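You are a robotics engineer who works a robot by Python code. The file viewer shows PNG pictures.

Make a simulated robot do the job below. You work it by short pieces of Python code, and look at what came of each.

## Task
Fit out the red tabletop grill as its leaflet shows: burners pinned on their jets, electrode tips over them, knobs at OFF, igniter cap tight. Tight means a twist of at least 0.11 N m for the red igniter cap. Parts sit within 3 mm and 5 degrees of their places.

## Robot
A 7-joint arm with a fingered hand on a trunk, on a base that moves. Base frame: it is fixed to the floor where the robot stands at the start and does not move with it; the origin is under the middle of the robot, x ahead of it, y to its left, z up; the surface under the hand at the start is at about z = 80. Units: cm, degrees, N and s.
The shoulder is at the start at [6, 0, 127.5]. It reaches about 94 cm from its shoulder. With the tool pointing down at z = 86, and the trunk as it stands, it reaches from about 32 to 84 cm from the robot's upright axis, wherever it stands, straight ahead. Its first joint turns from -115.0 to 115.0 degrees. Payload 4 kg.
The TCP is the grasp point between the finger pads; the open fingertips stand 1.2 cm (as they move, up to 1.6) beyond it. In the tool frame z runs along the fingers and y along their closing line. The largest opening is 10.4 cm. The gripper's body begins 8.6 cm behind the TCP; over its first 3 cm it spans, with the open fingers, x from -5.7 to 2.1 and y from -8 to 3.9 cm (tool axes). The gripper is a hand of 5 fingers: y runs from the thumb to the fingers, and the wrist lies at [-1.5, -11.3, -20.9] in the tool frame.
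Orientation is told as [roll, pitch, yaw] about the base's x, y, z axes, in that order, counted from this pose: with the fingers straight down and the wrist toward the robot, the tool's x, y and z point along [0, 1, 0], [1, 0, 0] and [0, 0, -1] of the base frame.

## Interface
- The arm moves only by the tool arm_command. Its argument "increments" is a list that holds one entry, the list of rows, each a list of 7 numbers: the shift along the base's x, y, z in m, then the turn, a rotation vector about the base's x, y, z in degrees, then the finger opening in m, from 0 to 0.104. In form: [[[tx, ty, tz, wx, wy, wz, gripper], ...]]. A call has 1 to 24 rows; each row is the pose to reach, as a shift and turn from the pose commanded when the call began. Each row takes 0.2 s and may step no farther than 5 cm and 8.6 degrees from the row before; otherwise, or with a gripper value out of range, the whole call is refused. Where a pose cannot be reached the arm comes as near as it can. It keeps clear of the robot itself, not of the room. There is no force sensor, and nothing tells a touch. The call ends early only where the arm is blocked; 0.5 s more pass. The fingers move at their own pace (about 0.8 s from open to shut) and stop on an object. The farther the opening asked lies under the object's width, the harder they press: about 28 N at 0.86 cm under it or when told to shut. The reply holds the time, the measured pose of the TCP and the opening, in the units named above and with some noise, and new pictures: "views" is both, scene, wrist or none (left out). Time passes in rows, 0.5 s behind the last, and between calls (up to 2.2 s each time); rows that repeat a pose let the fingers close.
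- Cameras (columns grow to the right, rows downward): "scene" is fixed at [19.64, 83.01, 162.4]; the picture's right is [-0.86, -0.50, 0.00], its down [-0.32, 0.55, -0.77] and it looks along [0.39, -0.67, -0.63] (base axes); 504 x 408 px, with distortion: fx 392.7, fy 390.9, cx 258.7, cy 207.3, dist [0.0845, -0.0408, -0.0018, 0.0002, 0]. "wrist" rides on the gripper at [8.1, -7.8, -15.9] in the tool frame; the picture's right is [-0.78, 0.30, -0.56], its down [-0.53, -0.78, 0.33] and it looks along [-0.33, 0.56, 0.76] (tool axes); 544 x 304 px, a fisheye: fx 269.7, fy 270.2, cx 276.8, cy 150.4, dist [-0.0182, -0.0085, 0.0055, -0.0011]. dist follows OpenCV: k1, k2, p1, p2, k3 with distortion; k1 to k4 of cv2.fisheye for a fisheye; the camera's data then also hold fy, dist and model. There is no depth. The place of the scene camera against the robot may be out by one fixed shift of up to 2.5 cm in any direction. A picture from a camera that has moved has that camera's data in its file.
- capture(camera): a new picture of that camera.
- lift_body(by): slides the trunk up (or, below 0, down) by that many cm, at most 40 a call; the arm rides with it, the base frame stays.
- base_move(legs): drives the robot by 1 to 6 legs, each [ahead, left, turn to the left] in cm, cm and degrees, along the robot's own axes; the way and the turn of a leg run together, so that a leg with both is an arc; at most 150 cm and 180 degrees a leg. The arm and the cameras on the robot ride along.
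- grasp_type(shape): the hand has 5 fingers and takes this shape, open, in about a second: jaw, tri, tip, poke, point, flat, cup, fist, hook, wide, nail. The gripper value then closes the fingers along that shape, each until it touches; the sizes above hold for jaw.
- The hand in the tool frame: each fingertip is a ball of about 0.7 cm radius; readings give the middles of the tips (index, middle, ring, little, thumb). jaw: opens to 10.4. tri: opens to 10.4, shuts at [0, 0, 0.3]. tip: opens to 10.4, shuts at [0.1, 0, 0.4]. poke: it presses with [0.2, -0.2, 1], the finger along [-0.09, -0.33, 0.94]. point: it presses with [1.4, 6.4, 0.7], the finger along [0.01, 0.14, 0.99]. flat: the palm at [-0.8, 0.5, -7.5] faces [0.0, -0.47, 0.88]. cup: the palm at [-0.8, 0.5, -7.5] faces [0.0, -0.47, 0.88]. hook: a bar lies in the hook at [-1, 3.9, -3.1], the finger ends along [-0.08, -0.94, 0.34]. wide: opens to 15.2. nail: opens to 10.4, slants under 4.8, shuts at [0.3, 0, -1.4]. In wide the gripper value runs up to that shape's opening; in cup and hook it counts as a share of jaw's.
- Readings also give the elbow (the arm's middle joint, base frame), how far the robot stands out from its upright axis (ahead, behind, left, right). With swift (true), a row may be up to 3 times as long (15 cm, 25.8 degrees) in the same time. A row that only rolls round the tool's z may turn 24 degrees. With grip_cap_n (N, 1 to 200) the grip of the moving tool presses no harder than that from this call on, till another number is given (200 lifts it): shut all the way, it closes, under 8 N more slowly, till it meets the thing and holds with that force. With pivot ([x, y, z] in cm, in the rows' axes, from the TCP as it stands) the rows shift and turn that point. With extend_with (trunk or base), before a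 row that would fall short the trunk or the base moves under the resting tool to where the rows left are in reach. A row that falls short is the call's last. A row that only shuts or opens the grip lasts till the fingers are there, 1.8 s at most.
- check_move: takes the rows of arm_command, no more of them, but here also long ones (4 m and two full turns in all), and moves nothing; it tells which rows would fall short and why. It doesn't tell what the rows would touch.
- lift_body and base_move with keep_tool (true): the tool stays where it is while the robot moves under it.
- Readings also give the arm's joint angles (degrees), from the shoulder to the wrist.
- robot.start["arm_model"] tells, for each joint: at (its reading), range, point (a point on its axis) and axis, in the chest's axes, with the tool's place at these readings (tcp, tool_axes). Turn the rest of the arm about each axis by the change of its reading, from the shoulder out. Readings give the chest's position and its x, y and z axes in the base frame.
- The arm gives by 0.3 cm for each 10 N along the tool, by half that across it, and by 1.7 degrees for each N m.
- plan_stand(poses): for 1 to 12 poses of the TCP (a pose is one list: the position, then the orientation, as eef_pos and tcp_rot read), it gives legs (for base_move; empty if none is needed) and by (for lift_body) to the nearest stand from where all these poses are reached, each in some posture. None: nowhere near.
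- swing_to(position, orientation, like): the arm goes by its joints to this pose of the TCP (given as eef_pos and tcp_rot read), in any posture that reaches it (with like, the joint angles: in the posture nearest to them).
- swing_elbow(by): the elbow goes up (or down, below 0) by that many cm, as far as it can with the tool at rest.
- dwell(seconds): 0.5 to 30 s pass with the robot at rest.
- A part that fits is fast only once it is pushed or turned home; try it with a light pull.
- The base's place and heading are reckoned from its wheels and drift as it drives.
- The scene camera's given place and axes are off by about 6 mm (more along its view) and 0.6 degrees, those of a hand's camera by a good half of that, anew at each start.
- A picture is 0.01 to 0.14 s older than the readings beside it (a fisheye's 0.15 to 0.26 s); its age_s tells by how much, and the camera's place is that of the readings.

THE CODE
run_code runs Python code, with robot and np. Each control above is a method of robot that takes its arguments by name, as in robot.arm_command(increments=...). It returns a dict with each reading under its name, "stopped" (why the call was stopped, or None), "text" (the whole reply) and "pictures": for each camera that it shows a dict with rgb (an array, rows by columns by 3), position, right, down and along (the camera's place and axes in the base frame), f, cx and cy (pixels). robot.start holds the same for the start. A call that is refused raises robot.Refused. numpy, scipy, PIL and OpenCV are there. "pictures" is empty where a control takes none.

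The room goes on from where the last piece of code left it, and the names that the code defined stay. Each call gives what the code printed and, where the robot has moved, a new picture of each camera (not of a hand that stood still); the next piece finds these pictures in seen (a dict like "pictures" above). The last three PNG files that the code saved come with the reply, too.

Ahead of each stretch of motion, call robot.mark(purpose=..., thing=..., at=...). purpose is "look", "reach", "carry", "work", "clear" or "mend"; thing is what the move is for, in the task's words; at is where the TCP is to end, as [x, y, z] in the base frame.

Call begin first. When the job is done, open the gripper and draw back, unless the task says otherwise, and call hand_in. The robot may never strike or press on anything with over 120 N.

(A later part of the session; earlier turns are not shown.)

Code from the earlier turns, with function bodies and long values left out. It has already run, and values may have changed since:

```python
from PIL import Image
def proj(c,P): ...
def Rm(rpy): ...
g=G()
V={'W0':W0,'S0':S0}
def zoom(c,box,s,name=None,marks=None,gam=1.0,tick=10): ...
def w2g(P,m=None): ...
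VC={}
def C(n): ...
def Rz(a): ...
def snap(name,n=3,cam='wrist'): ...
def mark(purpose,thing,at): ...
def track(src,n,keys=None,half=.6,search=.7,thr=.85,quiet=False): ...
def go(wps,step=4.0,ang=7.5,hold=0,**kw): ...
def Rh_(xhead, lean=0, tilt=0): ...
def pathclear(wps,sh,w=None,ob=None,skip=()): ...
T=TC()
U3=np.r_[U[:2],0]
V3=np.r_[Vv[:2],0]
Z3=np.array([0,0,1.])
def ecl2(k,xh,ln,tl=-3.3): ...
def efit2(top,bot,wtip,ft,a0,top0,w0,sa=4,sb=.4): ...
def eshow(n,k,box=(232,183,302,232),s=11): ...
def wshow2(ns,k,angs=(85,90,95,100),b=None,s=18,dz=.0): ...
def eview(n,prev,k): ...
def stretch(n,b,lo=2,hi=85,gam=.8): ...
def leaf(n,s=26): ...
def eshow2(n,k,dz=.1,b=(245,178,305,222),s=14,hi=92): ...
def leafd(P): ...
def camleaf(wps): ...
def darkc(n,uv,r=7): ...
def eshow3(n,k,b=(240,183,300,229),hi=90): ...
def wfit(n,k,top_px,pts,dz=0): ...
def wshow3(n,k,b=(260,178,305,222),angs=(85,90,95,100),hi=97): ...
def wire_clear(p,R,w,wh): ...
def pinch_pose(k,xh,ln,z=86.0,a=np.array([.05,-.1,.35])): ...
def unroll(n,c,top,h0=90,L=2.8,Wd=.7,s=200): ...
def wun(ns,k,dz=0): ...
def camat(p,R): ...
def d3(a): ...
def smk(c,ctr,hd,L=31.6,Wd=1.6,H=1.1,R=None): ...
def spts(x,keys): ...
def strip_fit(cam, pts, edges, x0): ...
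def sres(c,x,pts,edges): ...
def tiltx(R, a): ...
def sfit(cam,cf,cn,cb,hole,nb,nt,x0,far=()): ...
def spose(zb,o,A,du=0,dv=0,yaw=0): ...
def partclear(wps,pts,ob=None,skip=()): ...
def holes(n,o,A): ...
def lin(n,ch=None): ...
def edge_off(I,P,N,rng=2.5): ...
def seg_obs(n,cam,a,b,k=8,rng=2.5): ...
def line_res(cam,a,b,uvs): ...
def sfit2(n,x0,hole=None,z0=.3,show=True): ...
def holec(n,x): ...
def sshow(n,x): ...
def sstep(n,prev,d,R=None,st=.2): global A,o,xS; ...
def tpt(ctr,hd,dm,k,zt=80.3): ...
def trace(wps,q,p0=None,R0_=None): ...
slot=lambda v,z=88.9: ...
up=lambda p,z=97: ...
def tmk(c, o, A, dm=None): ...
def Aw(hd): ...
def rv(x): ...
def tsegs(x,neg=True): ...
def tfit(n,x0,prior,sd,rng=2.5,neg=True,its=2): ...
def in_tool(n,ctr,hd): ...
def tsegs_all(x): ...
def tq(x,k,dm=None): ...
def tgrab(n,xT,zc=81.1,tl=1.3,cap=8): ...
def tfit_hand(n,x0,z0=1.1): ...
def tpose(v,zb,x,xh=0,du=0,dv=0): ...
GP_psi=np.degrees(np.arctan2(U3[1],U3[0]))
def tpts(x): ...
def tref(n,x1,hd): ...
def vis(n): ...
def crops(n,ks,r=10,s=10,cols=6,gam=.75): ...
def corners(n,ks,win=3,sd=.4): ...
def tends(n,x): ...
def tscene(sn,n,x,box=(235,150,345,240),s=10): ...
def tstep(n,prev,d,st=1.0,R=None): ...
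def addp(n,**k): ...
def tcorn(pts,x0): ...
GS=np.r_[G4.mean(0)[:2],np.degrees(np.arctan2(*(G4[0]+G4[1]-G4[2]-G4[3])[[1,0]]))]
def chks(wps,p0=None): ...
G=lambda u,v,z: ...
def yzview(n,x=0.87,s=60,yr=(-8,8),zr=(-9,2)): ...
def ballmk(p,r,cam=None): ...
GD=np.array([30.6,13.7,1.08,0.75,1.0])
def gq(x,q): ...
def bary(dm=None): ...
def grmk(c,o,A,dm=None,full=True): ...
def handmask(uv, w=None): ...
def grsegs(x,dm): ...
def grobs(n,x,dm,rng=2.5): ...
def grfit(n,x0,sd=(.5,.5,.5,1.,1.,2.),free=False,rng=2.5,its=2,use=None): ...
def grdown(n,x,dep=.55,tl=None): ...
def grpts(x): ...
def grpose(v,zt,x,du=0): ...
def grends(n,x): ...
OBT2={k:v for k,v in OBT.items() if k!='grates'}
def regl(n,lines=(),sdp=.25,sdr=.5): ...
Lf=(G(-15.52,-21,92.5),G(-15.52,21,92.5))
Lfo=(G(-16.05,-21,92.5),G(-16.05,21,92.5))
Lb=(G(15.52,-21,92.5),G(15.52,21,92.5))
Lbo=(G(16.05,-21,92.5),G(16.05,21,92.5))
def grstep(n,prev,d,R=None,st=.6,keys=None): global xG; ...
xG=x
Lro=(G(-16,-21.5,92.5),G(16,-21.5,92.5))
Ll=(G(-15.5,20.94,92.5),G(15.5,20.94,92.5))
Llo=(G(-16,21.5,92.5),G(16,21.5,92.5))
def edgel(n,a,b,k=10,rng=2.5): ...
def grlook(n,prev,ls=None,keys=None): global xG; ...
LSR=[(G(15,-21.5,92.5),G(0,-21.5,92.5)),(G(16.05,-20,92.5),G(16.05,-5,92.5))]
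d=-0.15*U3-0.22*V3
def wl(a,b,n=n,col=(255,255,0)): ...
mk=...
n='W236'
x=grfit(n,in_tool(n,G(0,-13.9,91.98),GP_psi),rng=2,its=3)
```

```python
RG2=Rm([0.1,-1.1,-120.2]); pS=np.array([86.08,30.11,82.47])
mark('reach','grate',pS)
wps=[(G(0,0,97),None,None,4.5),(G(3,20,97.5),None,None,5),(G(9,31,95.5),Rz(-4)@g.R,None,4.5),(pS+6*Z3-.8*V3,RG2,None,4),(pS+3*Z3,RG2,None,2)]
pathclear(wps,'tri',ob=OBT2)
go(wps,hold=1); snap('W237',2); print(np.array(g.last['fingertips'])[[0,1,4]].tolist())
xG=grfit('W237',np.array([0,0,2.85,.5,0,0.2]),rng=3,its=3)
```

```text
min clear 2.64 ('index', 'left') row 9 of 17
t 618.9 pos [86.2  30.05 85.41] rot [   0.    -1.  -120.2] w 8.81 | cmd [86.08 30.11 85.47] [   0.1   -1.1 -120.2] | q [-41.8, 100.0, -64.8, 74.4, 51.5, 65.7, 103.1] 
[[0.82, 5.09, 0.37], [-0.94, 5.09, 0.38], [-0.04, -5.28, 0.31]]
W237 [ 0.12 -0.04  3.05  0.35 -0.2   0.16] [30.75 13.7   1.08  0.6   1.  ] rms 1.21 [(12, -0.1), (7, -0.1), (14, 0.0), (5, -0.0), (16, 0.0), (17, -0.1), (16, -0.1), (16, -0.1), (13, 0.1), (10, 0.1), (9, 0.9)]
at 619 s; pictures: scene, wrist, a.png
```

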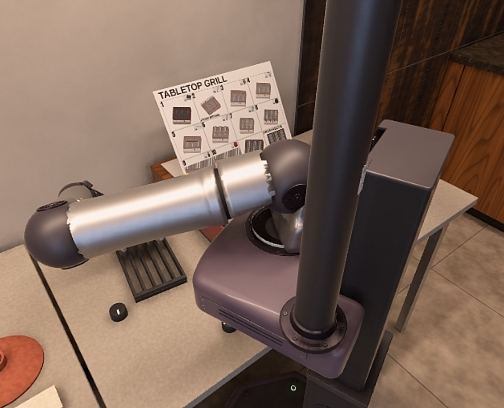

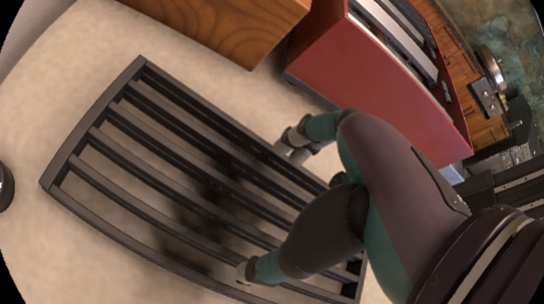

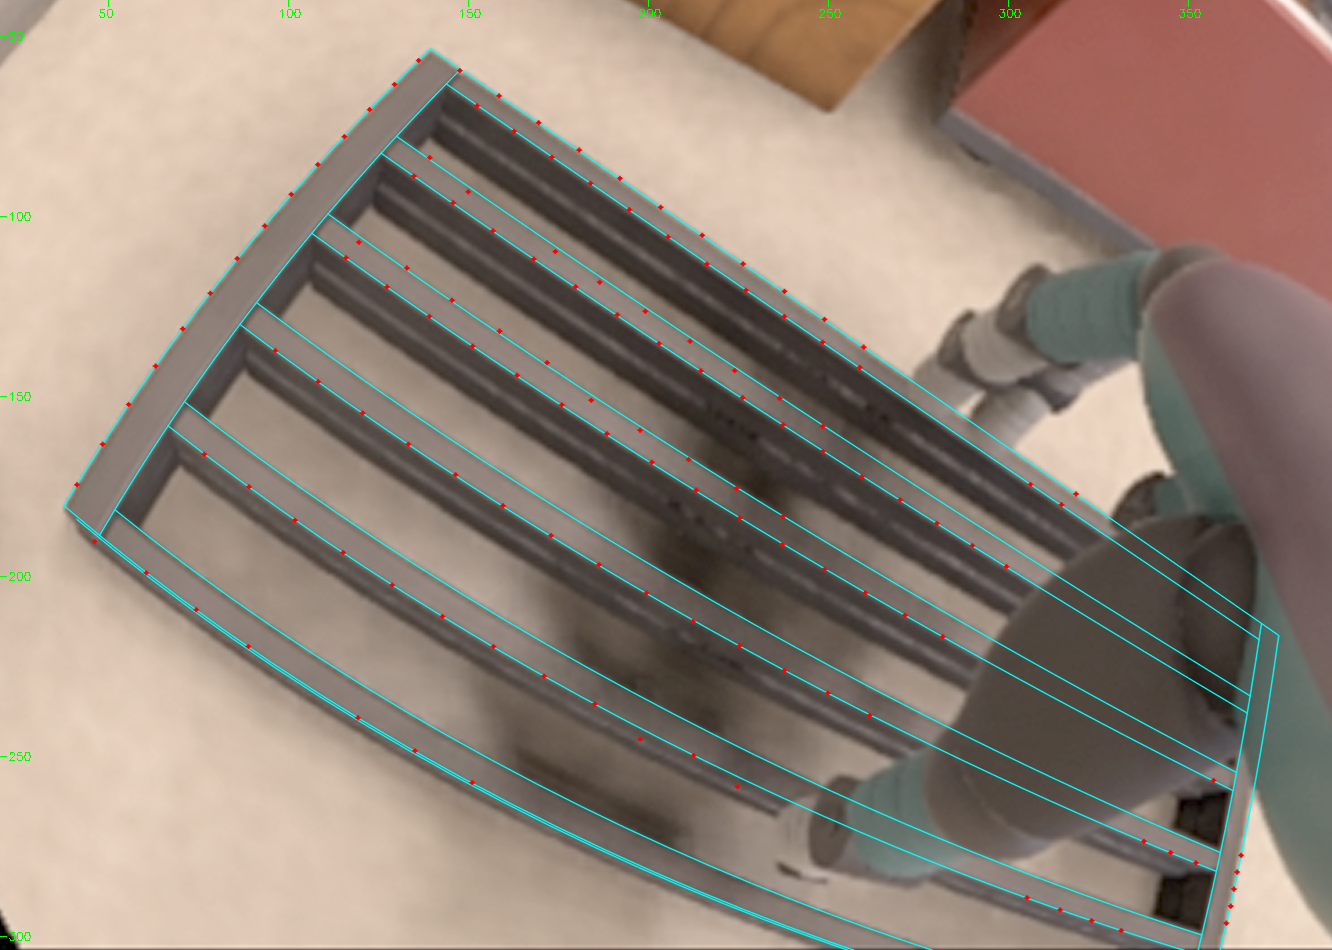

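```python
pg,Rg=grdown('W237',xG,.56); pg=pg-0.1*d3(GS[2])
go([(pg+1.6*Z3,Rg,None,1.5),(pg,Rg,None,.7)],hold=1); snap('W238',2)
xG=grfit('W238',np.array([0.1,-.08,-.2,.5,0,0]),rng=2.5,its=2)
if abs(xG[1]+.06)<.15 and -.33<xG[2]<-.08:
    go([(None,None,0)],hold=3,grip_cap_n=28); print(np.array(g.last['fingertips'])[[0,1,4]].tolist())
    mark('carry','grate',G(0,0,91.8))
    go([(g.p+0.9*Z3,None,None,.3),(g.p+2.4*Z3,None,None,.5)],hold=1); snap('W239',2); print(np.array(g.last['fingertips'])[[0,1,4]].tolist())
    xG=grfit('W239',xG,rng=3,its=3)
```

```text
[86.13 29.96 82.21] [  -0.1   -1.3 -120.4]
t 620.9 pos [86.07 30.15 82.06] rot [   0.    -1.3 -120.6] w 8.77 | cmd [86.04 30.01 82.21] [  -0.1   -1.3 -120.4] | q [-40.3, 103.2, -63.3, 70.4, 51.7, 64.9, 106.3] 
W238 [ 0.02 -0.16 -0.24  0.68 -0.11 -0.21] [30.75 13.7   1.08  0.6   1.  ] rms 1.09 [(10, -0.0), (9, -0.0), (14, 0.0), None, (16, 0.1), (16, -0.0), (13, -0.1), (14, -0.1), (10, 0.2), (10, -0.0), (9, -1.4)]
t 622.4 pos [86.13 30.08 82.17] rot [   0.    -1.2 -120.6] w 7.95 | cmd [86.04 30.01 82.21] [  -0.1   -1.3 -120.4] | q [-40.2, 103.2, -63.2, 70.4, 51.8, 64.8, 106.2] 
[[0.82, 4.53, 0.37], [-0.91, 4.45, 0.42], [-0.02, -4.82, 0.27]]
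t 624.4 pos [86.03 29.96 84.66] rot [  -0.1   -1.3 -120.6] w 8.0 | cmd [86.04 30.01 84.61] [  -0.1   -1.3 -120.4] | q [-41.4, 101.0, -64.6, 73.5, 51.8, 65.8, 103.9] 
[[0.82, 4.53, 0.37], [-0.91, 4.45, 0.42], [-0.02, -4.82, 0.27]]
W239 [ 0.04 -0.17 -0.27  0.75 -0.07 -0.18] [30.75 13.7   1.08  0.6   1.  ] rms 1.01 [(10, -0.1), (11, -0.1), (14, 0.0), None, (16, -0.0), (16, -0.1), (13, -0.1), (13, -0.1), (10, 0.2), (10, 0.6), (9, -0.3)]
at 624 s; pictures: scene, wrist, a.png
```

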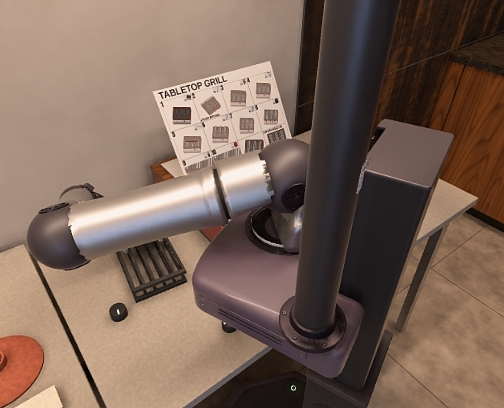

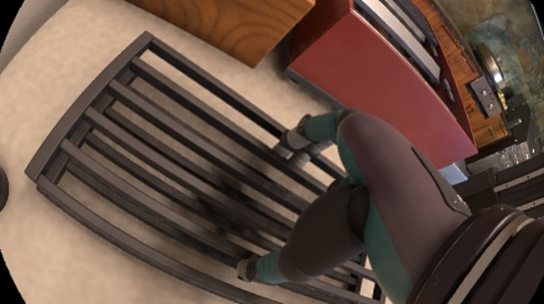

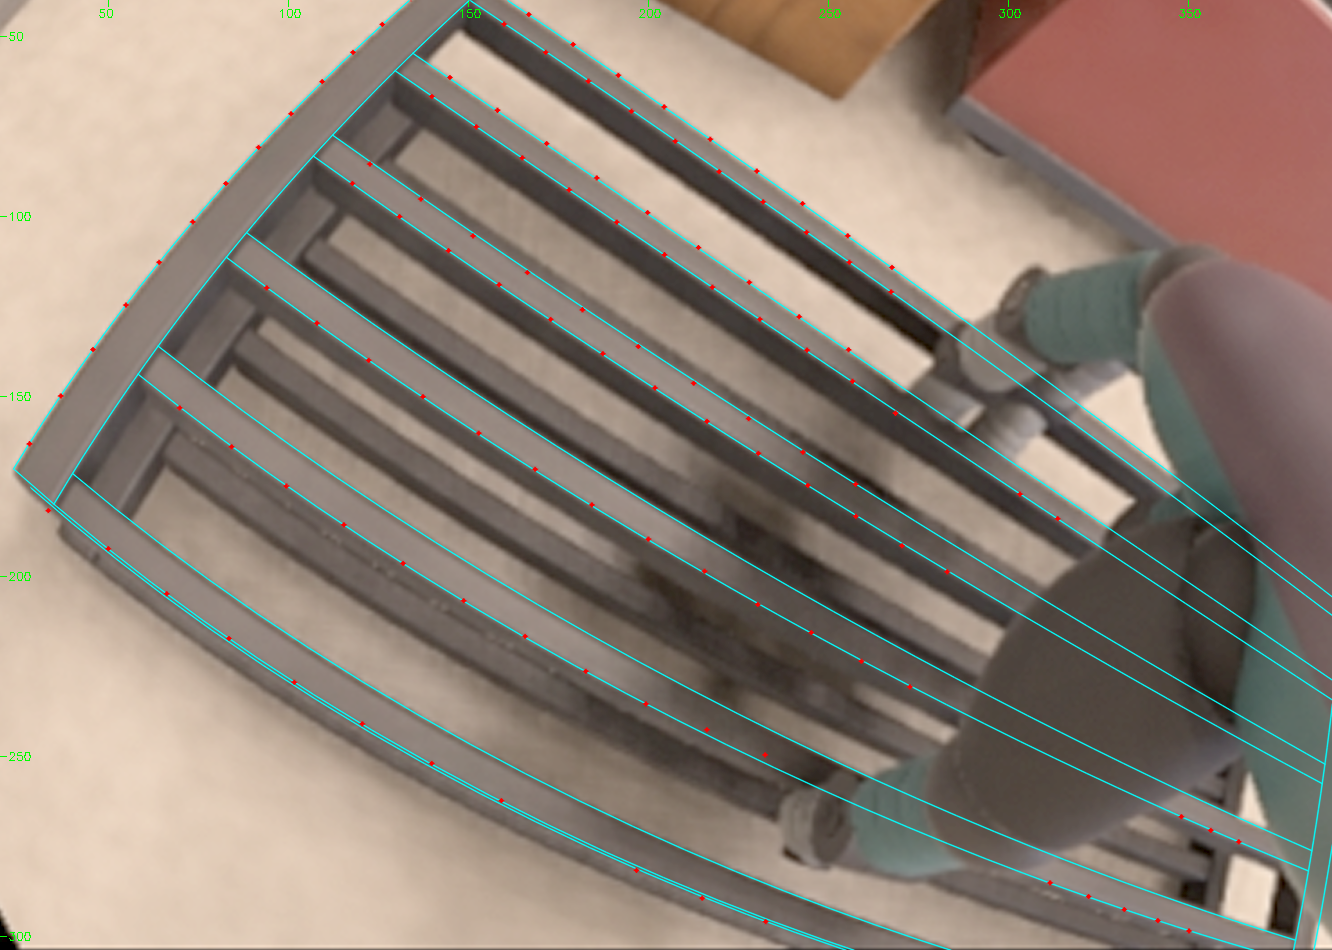

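```python
mark('carry','grate',G(0,14,91.8))
pT,RT=grpose(13.75,94.65,xG,du=-.12); RT=rv(1.8*V3)@RT
gc=w2g(g.p); wps=[(g.p+1*Z3,None,None,1.0),(G(gc[0]-3,gc[1]+.5,90),None,None,1.6),(G(7,37,94.3),Rz(3)@g.R,None,2),(G(2,31.5,95.8),RT,None,2),(G(0.3,24,95.7),RT,None,2),(G(0,16,95.3),RT,None,2),(pT,RT,None,.9)]
partclear(wps,grpts(xG),OBT2)
go(wps,hold=1); n='W240'; snap(n,3); print(np.array(g.last['fingertips'])[[0,1,4]].tolist())
xG=grfit(n,xG,rng=2.5,its=3); vis(n)
zoom(V[n],(0,0,400,304),3.3,'b.png',gam=.6,tick=20,marks=[(proj(C(n),np.linspace(*L_,100)),(255,255,0)) for L_ in(Lb,Lbo,Ll,Llo,Lf,Lfo)]);
```

```text
part clear (0.79, 'left', 24, array([62. , 13.7, 94.5]))
t 627.8 pos [69.29 27.58 95.79] rot [  -1.8   -0.7 -112. ] w 8.0 | cmd [69.37 27.55 95.78] [  -1.7   -0.8 -112. ] | q [-58.7, 84.0, -63.1, 119.2, 56.5, 47.2, 75.0] 
t 630.8 pos [61.77 13.13 94.44] rot [  -1.8   -0.7 -112.1] w 7.99 | cmd [61.79 13.29 94.38] [  -1.7   -0.8 -112. ] | q [-27.6, 77.3, -53.6, 126.9, 73.4, 19.0, 36.7] 
[[0.95, 4.52, 0.42], [-0.87, 4.57, 0.39], [-0.02, -4.82, 0.27]]
W240 [ 0.2  -0.22 -0.3   1.27  0.16 -0.99] [30.75 13.7   1.08  0.6   1.  ] rms 1.05 [(11, -0.2), (11, -0.0), (14, 0.0), None, (17, -0.1), (16, -0.0), (13, 0.0), (14, -0.1), (11, 0.0), (10, 0.6), (10, 0.0)]
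padL [122.7 169.3]; sockL [304.6 239.3]; stemL [369.  283.7]; fLl [286.4 272.4]; rLl [157.2 206.5]; fLr [294.3 245.9]; rLr [172.9 176.9]; padM [187.8  77.3]; sockM [326.  153.7]; stemM [382.  192.9]; fMl [314.6 171.8]; rMl [217.5 101.3]; fMr [319.4 152.5]; rMr [228.9  83.6]; padR [233.1  25.2]; sockR [338.5  95.4]; stemR [386.  126.5]; fRl [331.2 103. ]; rRl [257.8  41.4]; fRr [333.9  90.7]; rRr [264.8  31.6]; pegL [240.3 152.2]; rimBL [ 14.4 180.4]; flBL [ 50.1 203. ]; pegR [278.8  72.1]; rimFR [386.5  76.6]; panFR [390.8 113.9]; panBR [366.9  88.3]; tube [395.1 152.6]; gBL0 [ 44.4 189.7]; gBL1 [ 60.7 163. ]; gBL2 [125.5  79.4]; gBL3 [141.1  62.9]; gFL2 [358.2 235.1]; gFL3 [361.1 217.7]; gBM0 [146.4  57.5]; gBM1 [160.5  43.8]; gBM2 [204.    5.9]; gFM0 [362.  211.8]; gFM1 [364.3 195.7]; gFM2 [370.3 143.4]; gFM3 [371.3 131.9]; gFR0 [371.6 128. ]; gFR1 [372.3 117.6]; gFR2 [374.1  84.5]; gFR3 [374.3  77.2];
at 631 s; pictures: scene, wrist, a.png, b.png
```

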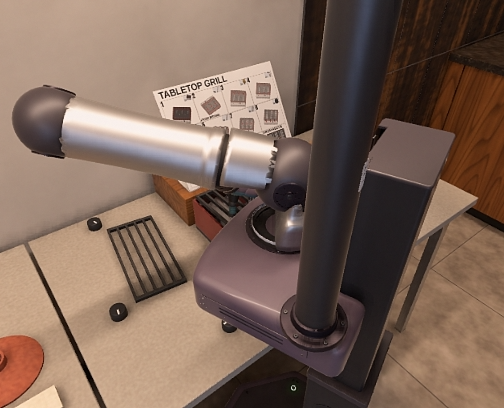

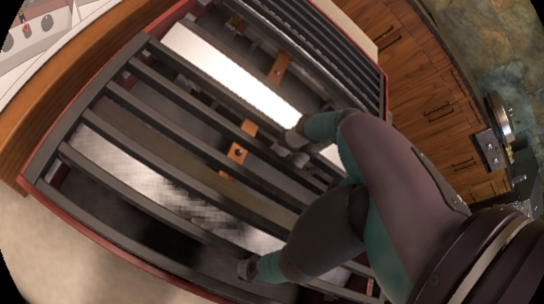

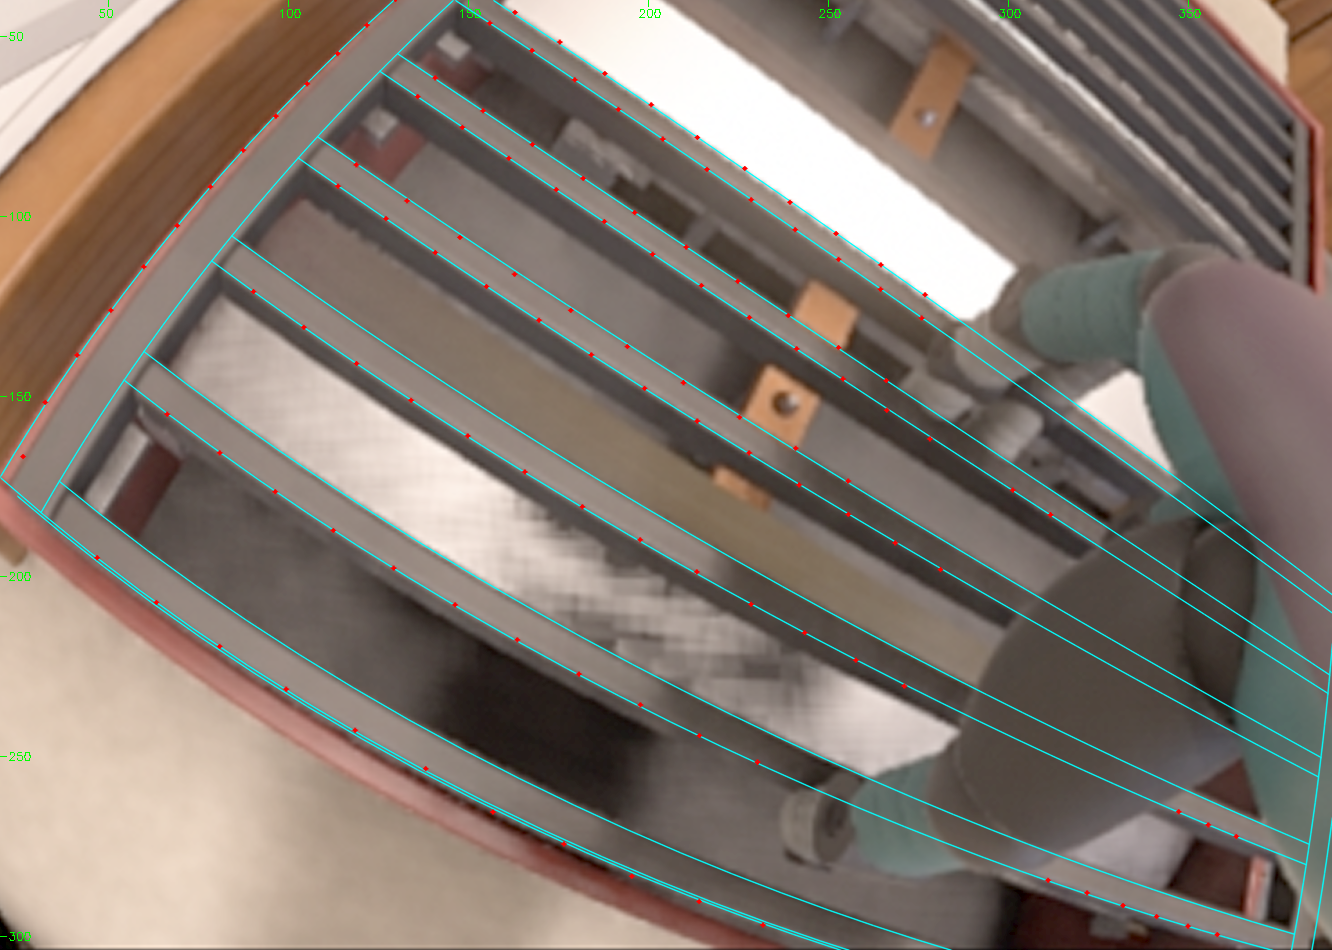

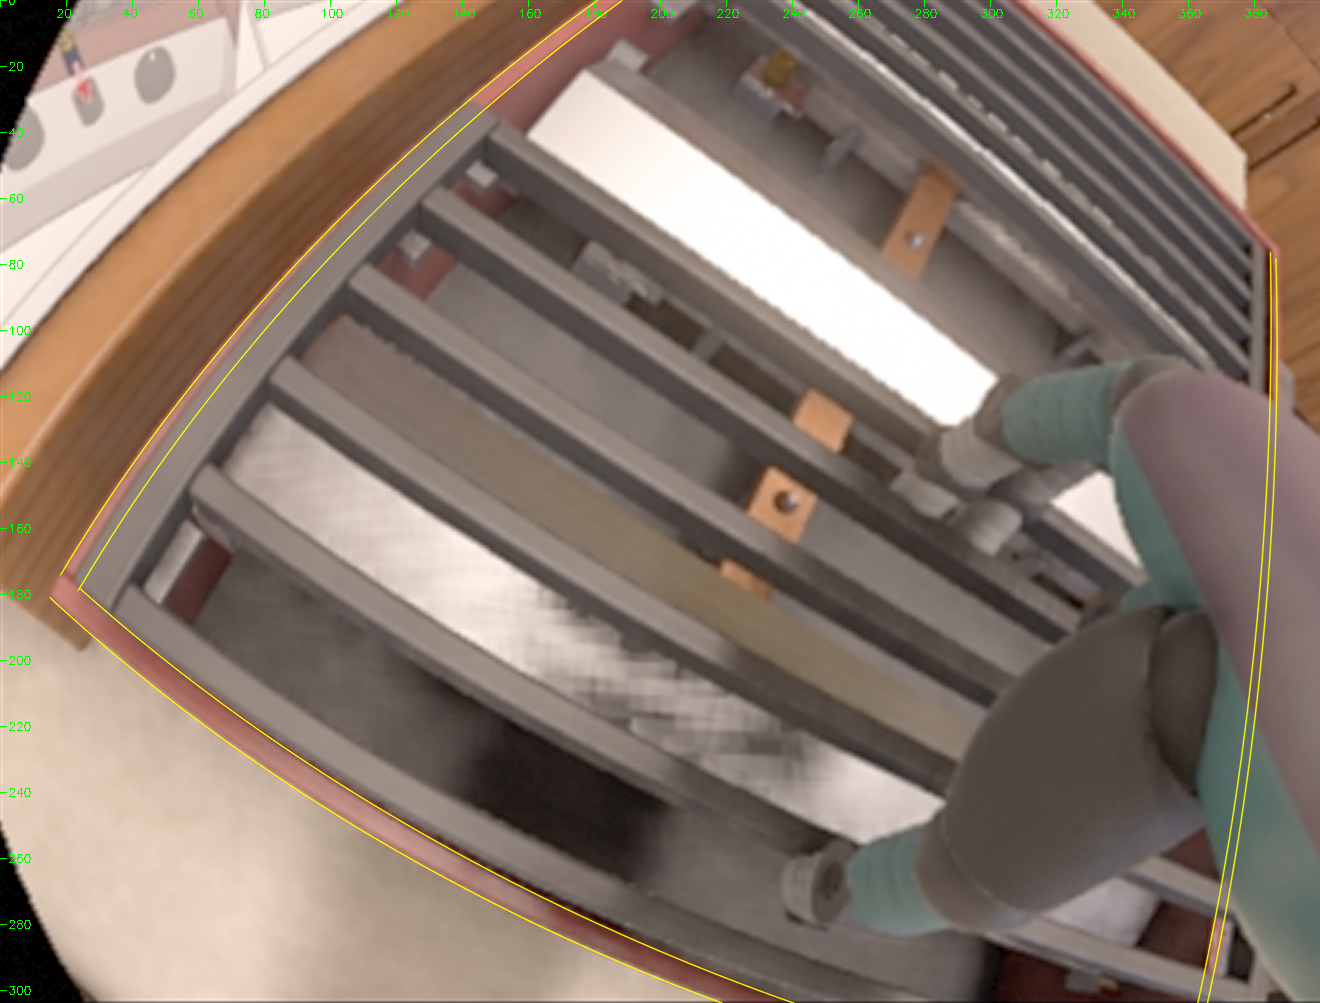

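```python
_grs0=grsegs
def grsegs(x,dm):
    L,W,H,b,e=dm; S=_grs0(x,dm); by=bary(dm)
    for i in range(5): S.append((gq(x,(L/2-e,by[i]+b/2+.55,0)),gq(x,(L/2-e,by[i+1]-b/2-.55,0)),4))
    return S
xa=grfit('W239',np.array([0.04,-0.17,-0.27,0.75,-0.07,-0.18]),rng=2,its=2)
```

```text
W239 [ 0.06 -0.17 -0.26  0.61 -0.17 -0.14] [30.75 13.7   1.08  0.6   1.  ] rms 0.61 [(10, -0.1), (11, 0.0), (14, 0.1), None, (15, -0.0), (16, -0.1), (13, -0.2), (13, -0.0), (10, 0.2), (10, 0.5), (10, -0.3), (4, -0.0), (4, -0.1), (4, -0.1), (4, -0.1), (4, -0.1)]
at 631 s; pictures: a.png
```

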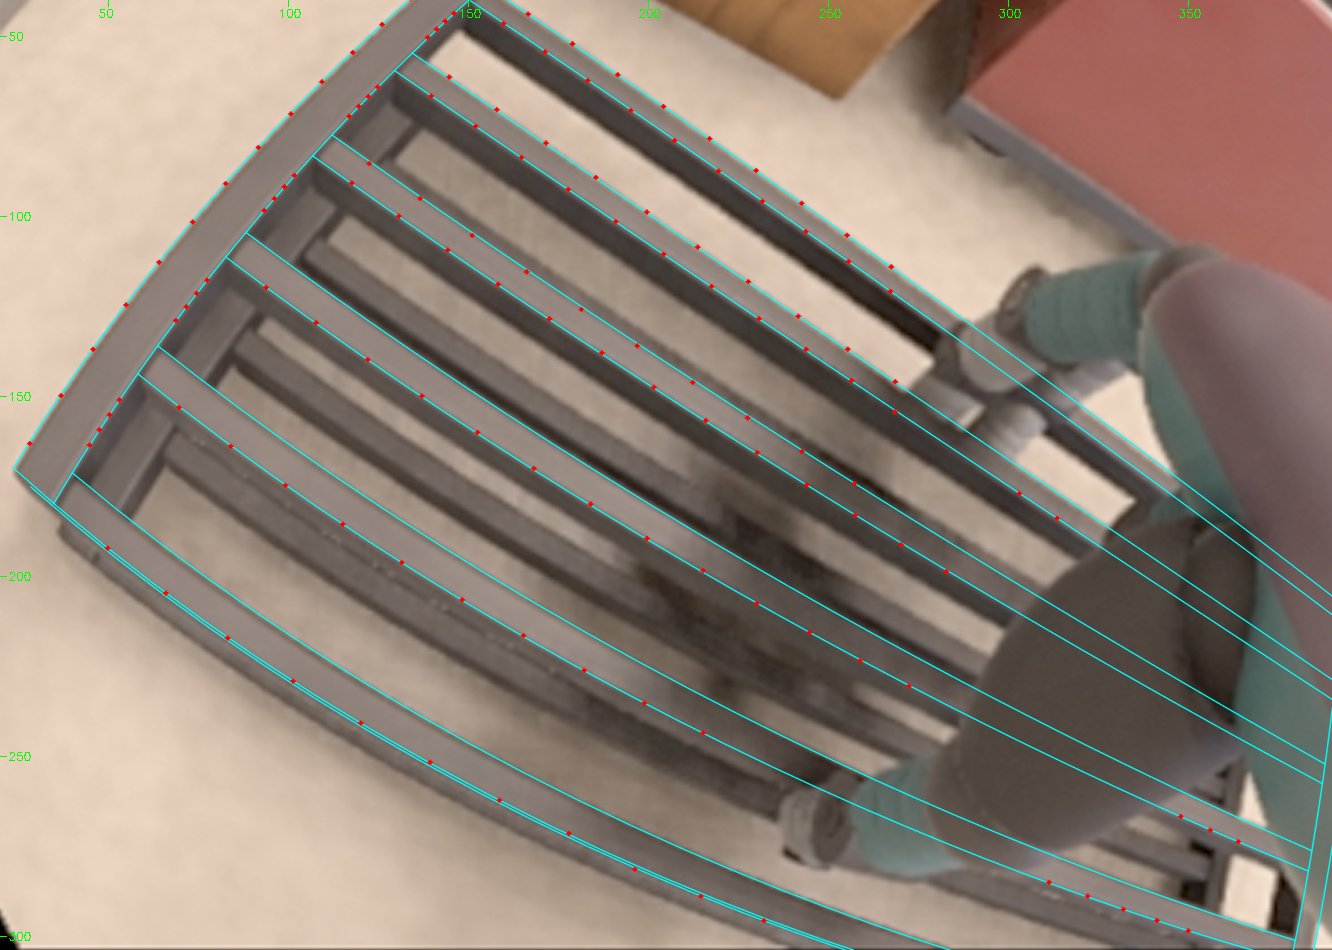

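```python
USE=[1,4,5,6,7,8,9,11,12,13,14,15]
n='W240'; xG=grfit(n,np.array([0.06,-0.2,-0.28,1.,0.1,-0.9]),rng=2,its=3,use=USE)
addp(n,rimFR=(387.3,75.5,.8))
ls=[edgel(n,G(15,21.5,92.5),G(1,21.5,92.5),12),edgel(n,G(16.05,19,92.5),G(16.05,-1,92.5),14),edgel(n,G(15.52,5,92.5),G(15.52,0,92.5),5),Lf+(np.array([(368.0,279.5),(365.6,292)]),),Lfo+(np.array([(371.2,280),(368.8,292.5)]),)]
regl(n,ls); E=grends(n,xG)
zoom(V[n],(340,260,400,304),14,'b.png',gam=.6,tick=5,marks=grmk(T,xG[:3],rv(xG[3:]))+[(proj(C(n),np.linspace(*L_,100)),(255,255,0)) for L_ in(Lf,Lfo)]);
zoom(V[n],(0,0,400,304),3.3,'c.png',gam=.6,tick=20,marks=[(proj(C(n),np.linspace(*L_,100)),(255,255,0)) for L_ in(Lb,Lbo,Ll,Llo,Lf,Lfo)]);
```

```text
W240 [ 0.11 -0.2  -0.23  0.95  0.21 -1.05] [30.75 13.7   1.08  0.6   1.  ] rms 0.75 [None, (8, 0.1), None, None, (17, 0.0), (16, -0.1), (13, -0.1), (14, -0.1), (10, 0.1), (9, 0.5), None, (4, 0.2), (4, 0.0), (4, -0.0), (4, -0.0), (4, -0.2)]
W240 reg [ 0.01  0.    0.03 -0.19 -0.13  0.03] res {'rimFR': [-0.2, 0.2]} [[0.3, 0.2, 0.2, 0.3, 0.4, -0.8, -0.9, -0.9, -1.0, 0.4, 0.5, 0.7], [0.2, 0.1, 0.0, -0.1, -0.0, -0.1, -0.4, -0.3, 0.0, -0.0, 0.4, 0.2], [-0.1, -0.0, 0.0, 0.1, 0.1], [0.3, 0.2], [-0.2, -0.2]] offs [ 0.08 -0.11 -0.01] [-0.18 -0.02  0.08]
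bottom corners BL BR FR FL [[15.09, 20.91, 93.15], [15.27, 7.22, 93.06], [-15.46, 6.79, 93.92], [-15.65, 20.49, 94.01]] ctr [-0.19 13.85 93.54] yaw 0.79
at 631 s; pictures: a.png, b.png, c.png
```

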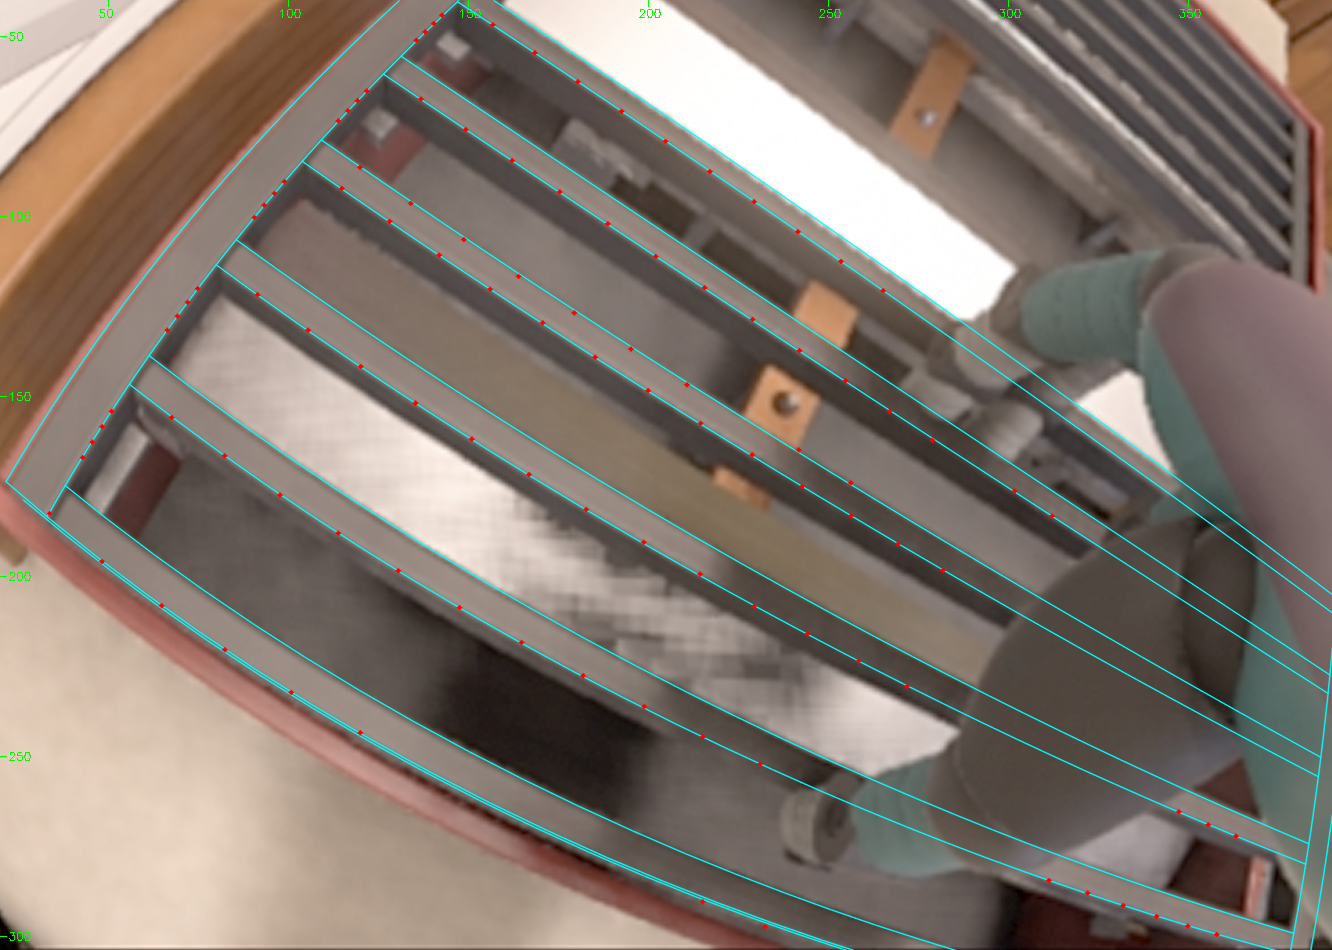

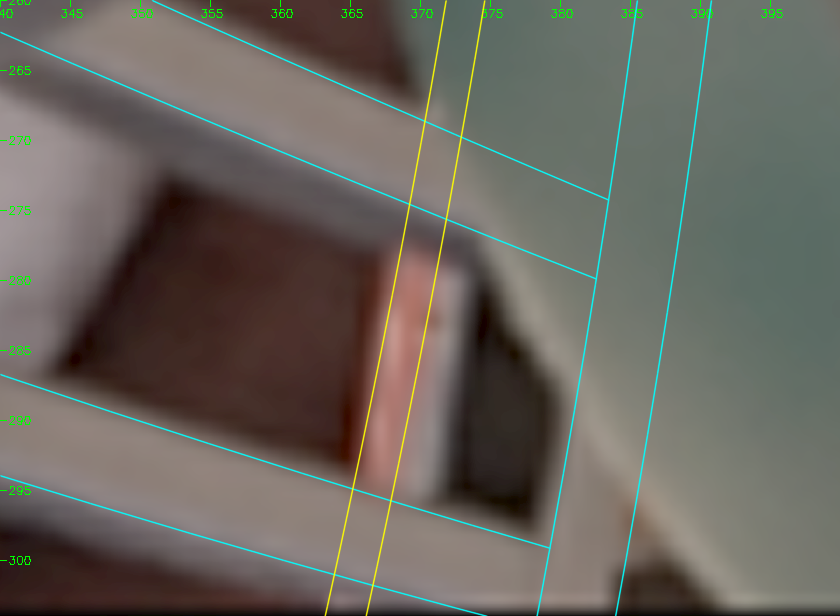

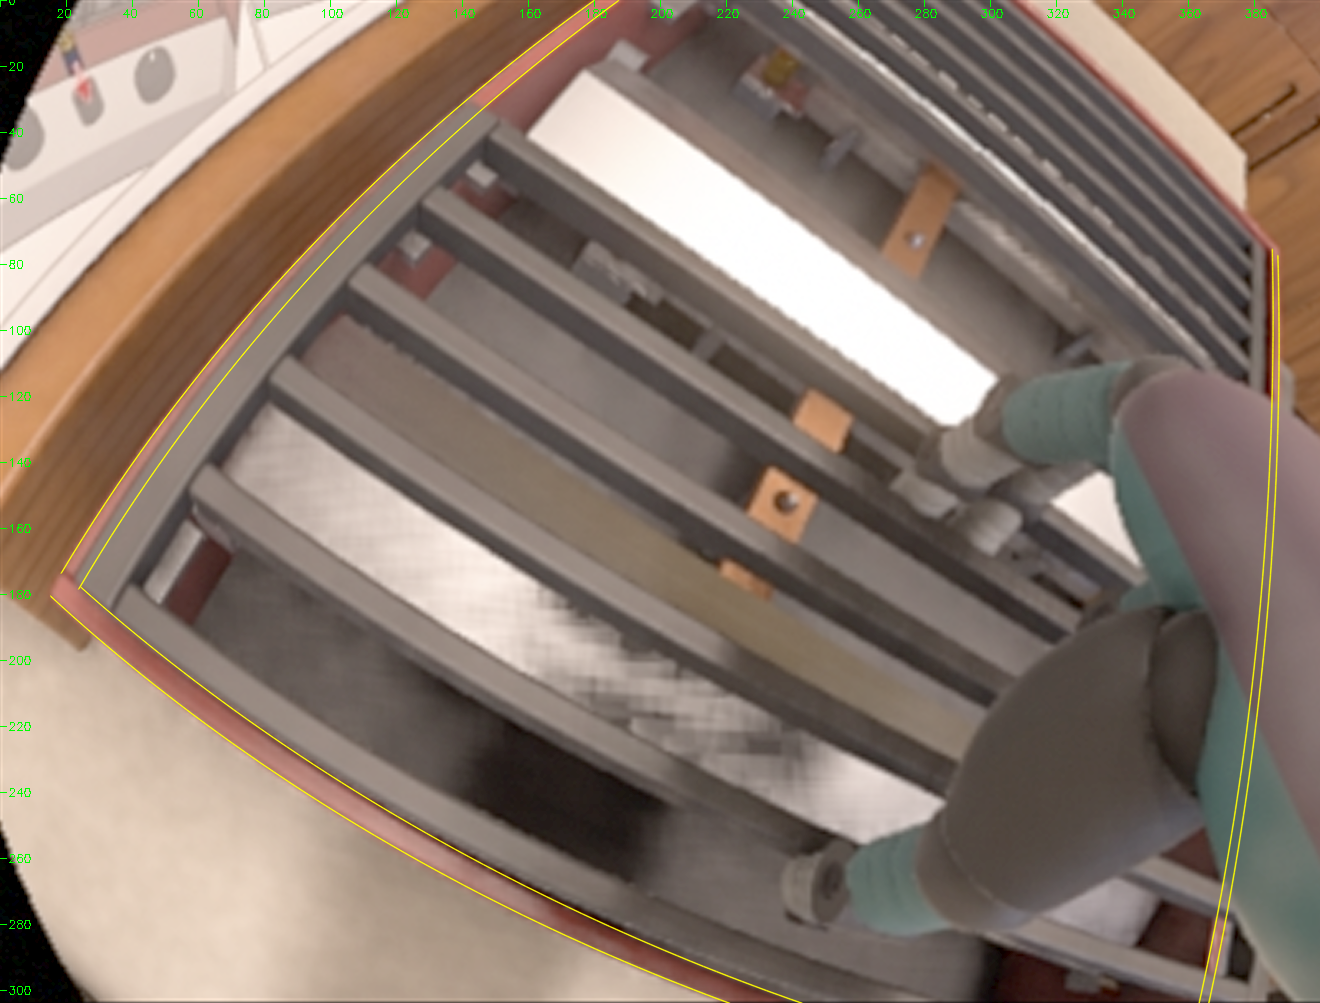

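```python
R1=rv(-.8*Z3-.3*U3)@g.R; p0=g.p.copy()-0.05*V3; R2=rv(-1.4*V3)@R1
go([(p0-0.15*Z3+.03*U3,R1,None,.3),(p0-0.95*Z3+.08*U3,R1,None,.4),(p0-1.0*Z3+.3*U3,R1,None,.25),(p0-1.65*Z3+.3*U3,R2,None,.25)],hold=1)
LSL=[(G(15,21.5,92.5),G(3,21.5,92.5),10),(G(16.05,19,92.5),G(16.05,0,92.5),14)]
n='W241'; snap(n,2); VC[n]=VC['W240'].copy(); print(np.array(g.last['fingertips'])[[0,1,4]].tolist())
xG=grfit(n,xG,rng=2.5,its=3,use=USE)
def gshow(n,x):
    zoom(V[n],(340,260,400,304),14,'b.png',gam=.6,tick=5,marks=grmk(T,x[:3],rv(x[3:]))+[(proj(C(n),np.linspace(*L_,100)),(255,255,0)) for L_ in(Lf,Lfo)]);
    zoom(V[n],(0,0,420,304),3.2,'c.png',gam=.6,tick=20,marks=[(proj(C(n),np.linspace(*L_,100)),(255,255,0)) for L_ in(Lb,Lbo,Ll,Llo,Lf,Lfo,Lro)]);
track('W240',n,['rimFR'],thr=.7)
regl(n,[edgel(n,*l) for l in LSL]); grends(n,xG); gshow(n,xG)
```

```text
t 633.0 pos [62.16 13.07 92.74] rot [  -0.6   -0.8 -112.8] w 7.99 | cmd [62.05 13.14 92.73] [  -0.3   -1.  -112.8] | q [-26.2, 78.7, -50.8, 125.4, 75.9, 16.8, 37.4] 
[[0.91, 4.5, 0.46], [-0.91, 4.55, 0.45], [-0.02, -4.82, 0.27]]
W241 [ 0.04 -0.21 -0.25  1.15  1.02 -0.34] [30.75 13.7   1.08  0.6   1.  ] rms 1.0 [None, (12, 0.1), None, None, (16, -0.1), (16, -0.1), (13, -0.1), (14, -0.1), (10, 0.0), (10, 0.5), None, (4, 0.2), (4, 0.0), (4, -0.0), (4, -0.1), (4, -0.2)]
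tracked {'rimFR': 0.94}
W241 reg [-0.06  0.17  0.1   0.   -0.05  0.36] res {'rimFR': [-0.2, 0.5]} [[-0.1, 0.3, 0.4, 0.5, 0.4, -0.6, -0.6, -0.8, -0.5, 1.1], [-0.1, -0.1, -0.2, -0.1, -0.1, -0.1, 0.0, 0.2, 0.2, 0.1, 0.2, 0.2]] offs [ 0.02 -0.17  0.15] [-0.12 -0.03  0.27]
bottom corners BL BR FR FL [[15.61, 20.5, 91.93], [15.39, 6.8, 91.88], [-15.36, 7.29, 91.55], [-15.14, 20.99, 91.6]] ctr [ 0.12 13.89 91.74] yaw -0.91
at 633 s; pictures: scene, wrist, a.png, b.png, c.png
```

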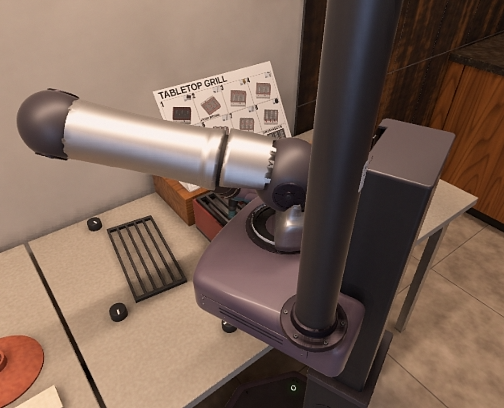

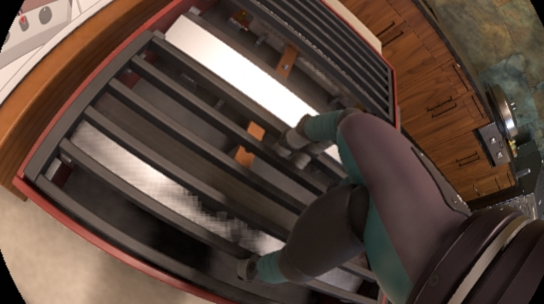

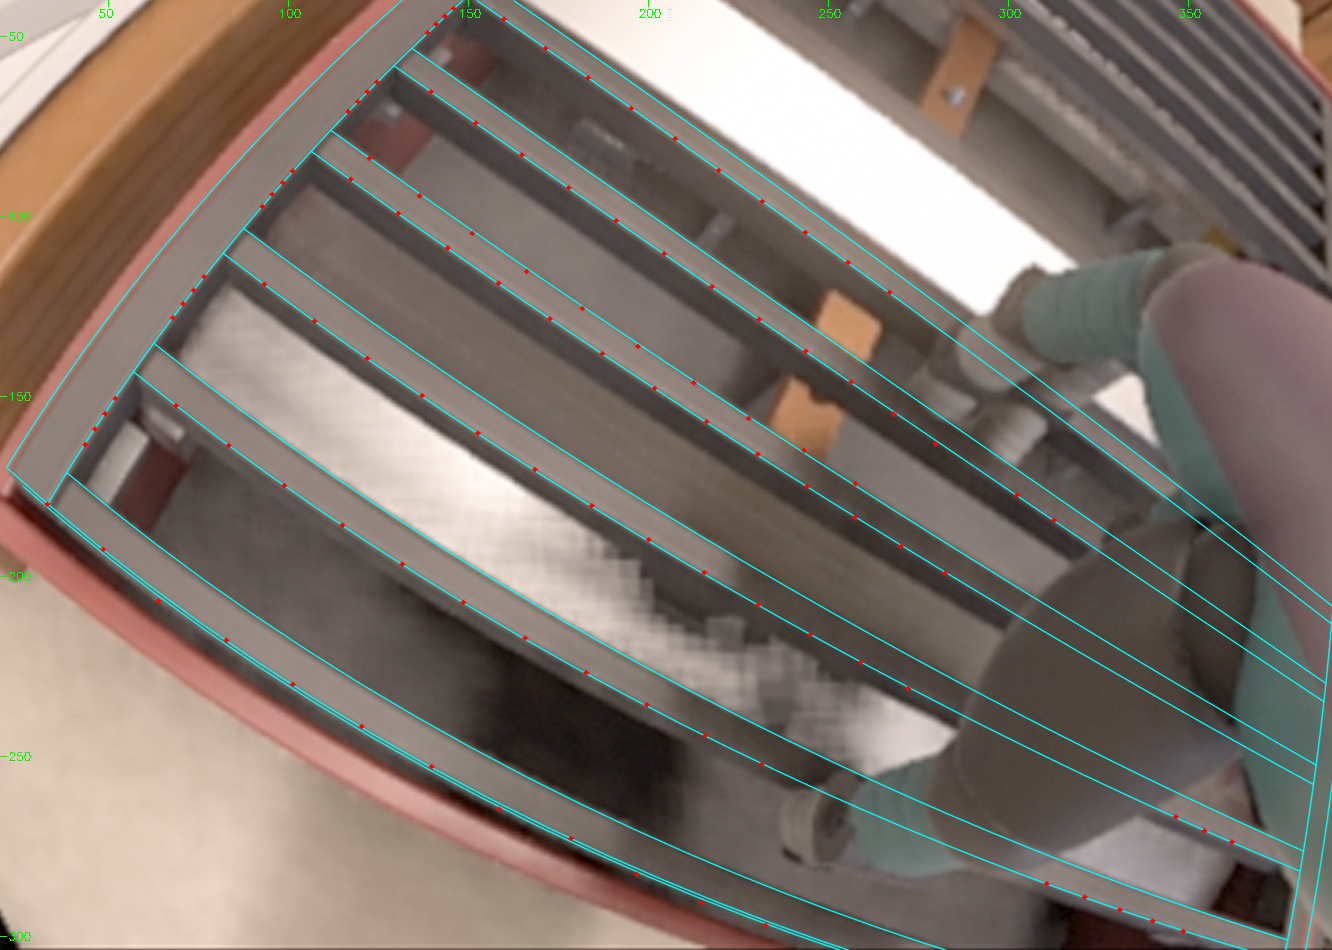

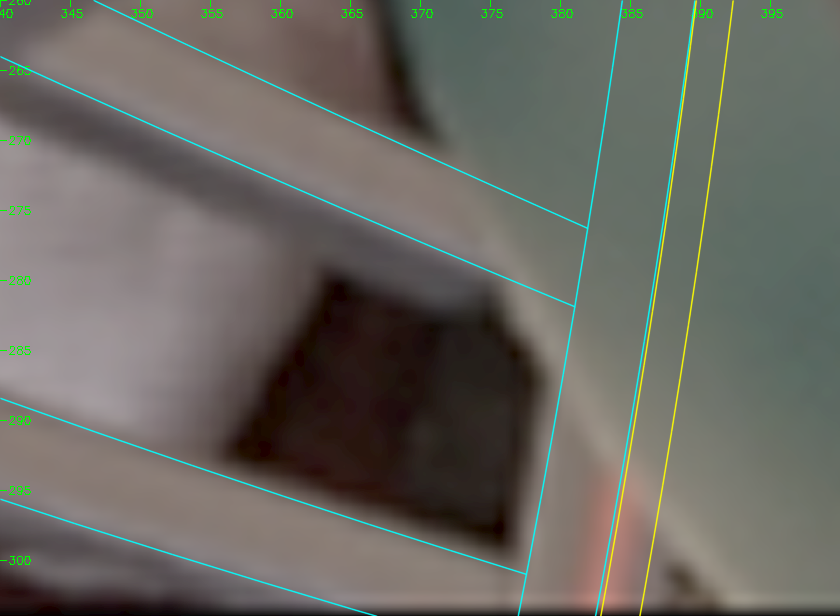

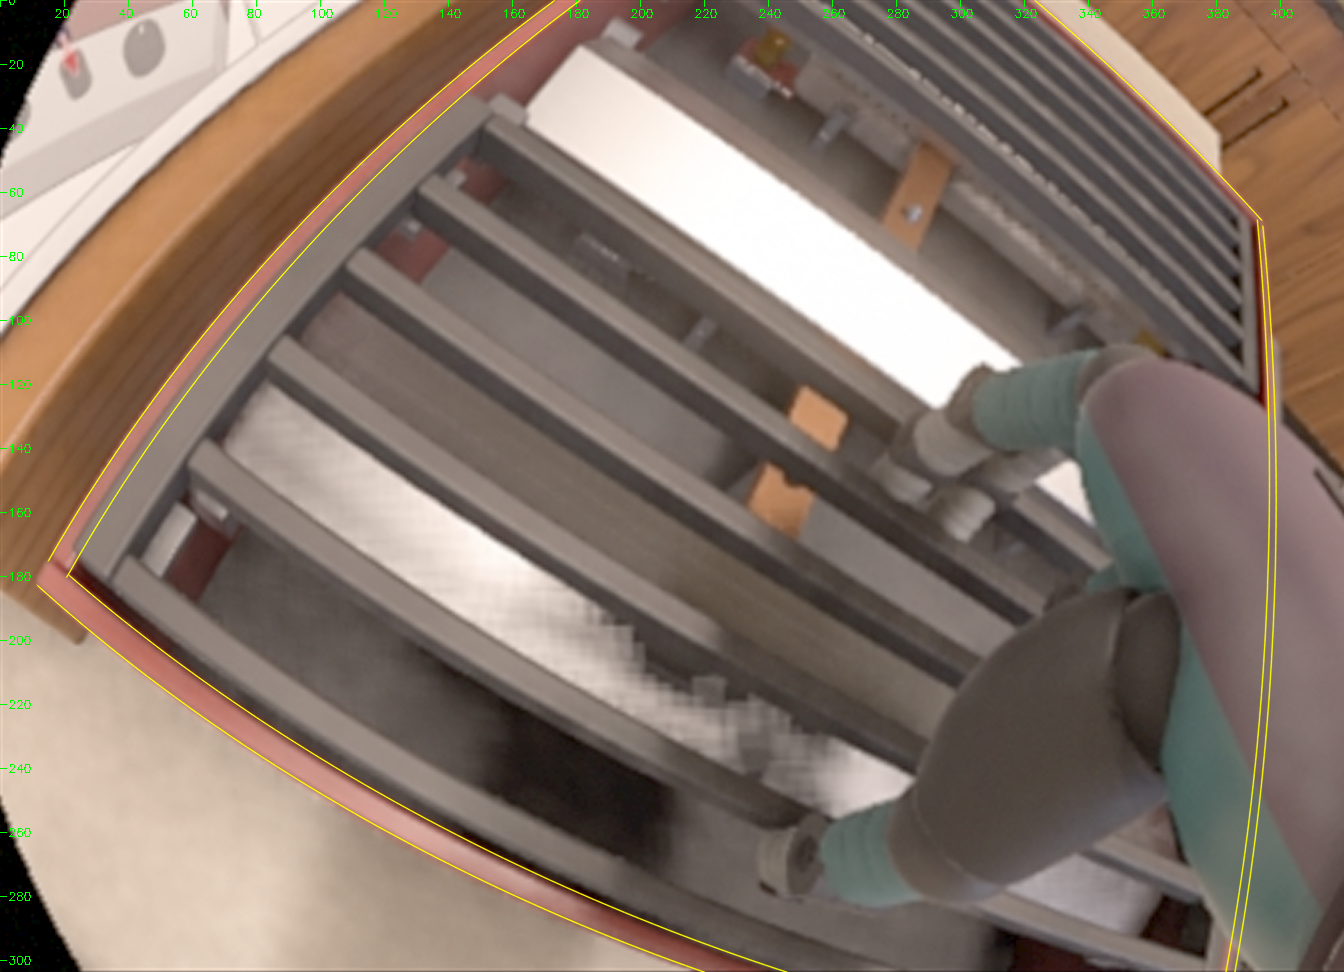

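```python
R1=rv(.75*Z3+.5*V3)@g.R; p0=g.p-0.1*U3+0.06*V3
go([(p0-0.2*Z3,R1,None,.2),(p0-0.95*Z3,R1,None,.25)],hold=1)
n='W242'; snap(n,2); VC[n]=VC['W241'].copy(); print(np.array(g.last['fingertips'])[[0,1,4]].tolist())
xG=grfit(n,xG,rng=2.5,its=3,use=USE); track('W240',n,['rimFR'],thr=.7)
regl(n,[edgel(n,*l) for l in LSL]); grends(n,xG); gshow(n,xG)
```

```text
t 634.9 pos [62.1  13.13 91.83] rot [  -1.3   -1.2 -112.3] w 7.99 | cmd [61.98 13.23 91.78] [  -0.8   -1.  -112.1] | q [-26.1, 80.0, -49.7, 124.5, 76.0, 16.2, 37.7] 
[[0.83, 4.5, 0.45], [-0.91, 4.55, 0.45], [-0.02, -4.82, 0.27]]
W242 [ 0.06 -0.19 -0.2   0.81  1.03 -0.26] [30.75 13.7   1.08  0.6   1.  ] rms 0.83 [None, (10, -0.0), None, None, (16, 0.1), (16, -0.0), (13, -0.1), (14, -0.1), (10, 0.0), (10, 0.5), None, (4, 0.1), (4, -0.0), (4, -0.0), (4, -0.0), (4, -0.1)]
tracked {'rimFR': 0.98}
W242 reg [-0.17  0.06  0.11 -0.04  0.03  0.32] res {'rimFR': [-0.5, -0.5]} [[-0.0, 0.4, 0.6, 0.8, -0.4, -0.4, -0.3, -0.3, -0.2], [-0.2, -0.2, -0.1, 0.0, 0.0, 0.1, -0.0, 0.0, 0.1, 0.1, 0.1]] offs [-0.07 -0.13  0.09] [ 0.04 -0.42  0.5 ]
bottom corners BL BR FR FL [[15.54, 20.64, 90.72], [15.43, 6.94, 90.82], [-15.32, 7.19, 90.91], [-15.2, 20.89, 90.81]] ctr [ 0.11 13.92 90.81] yaw -0.47
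at 635 s; pictures: scene, wrist, a.png, b.png, c.png
```

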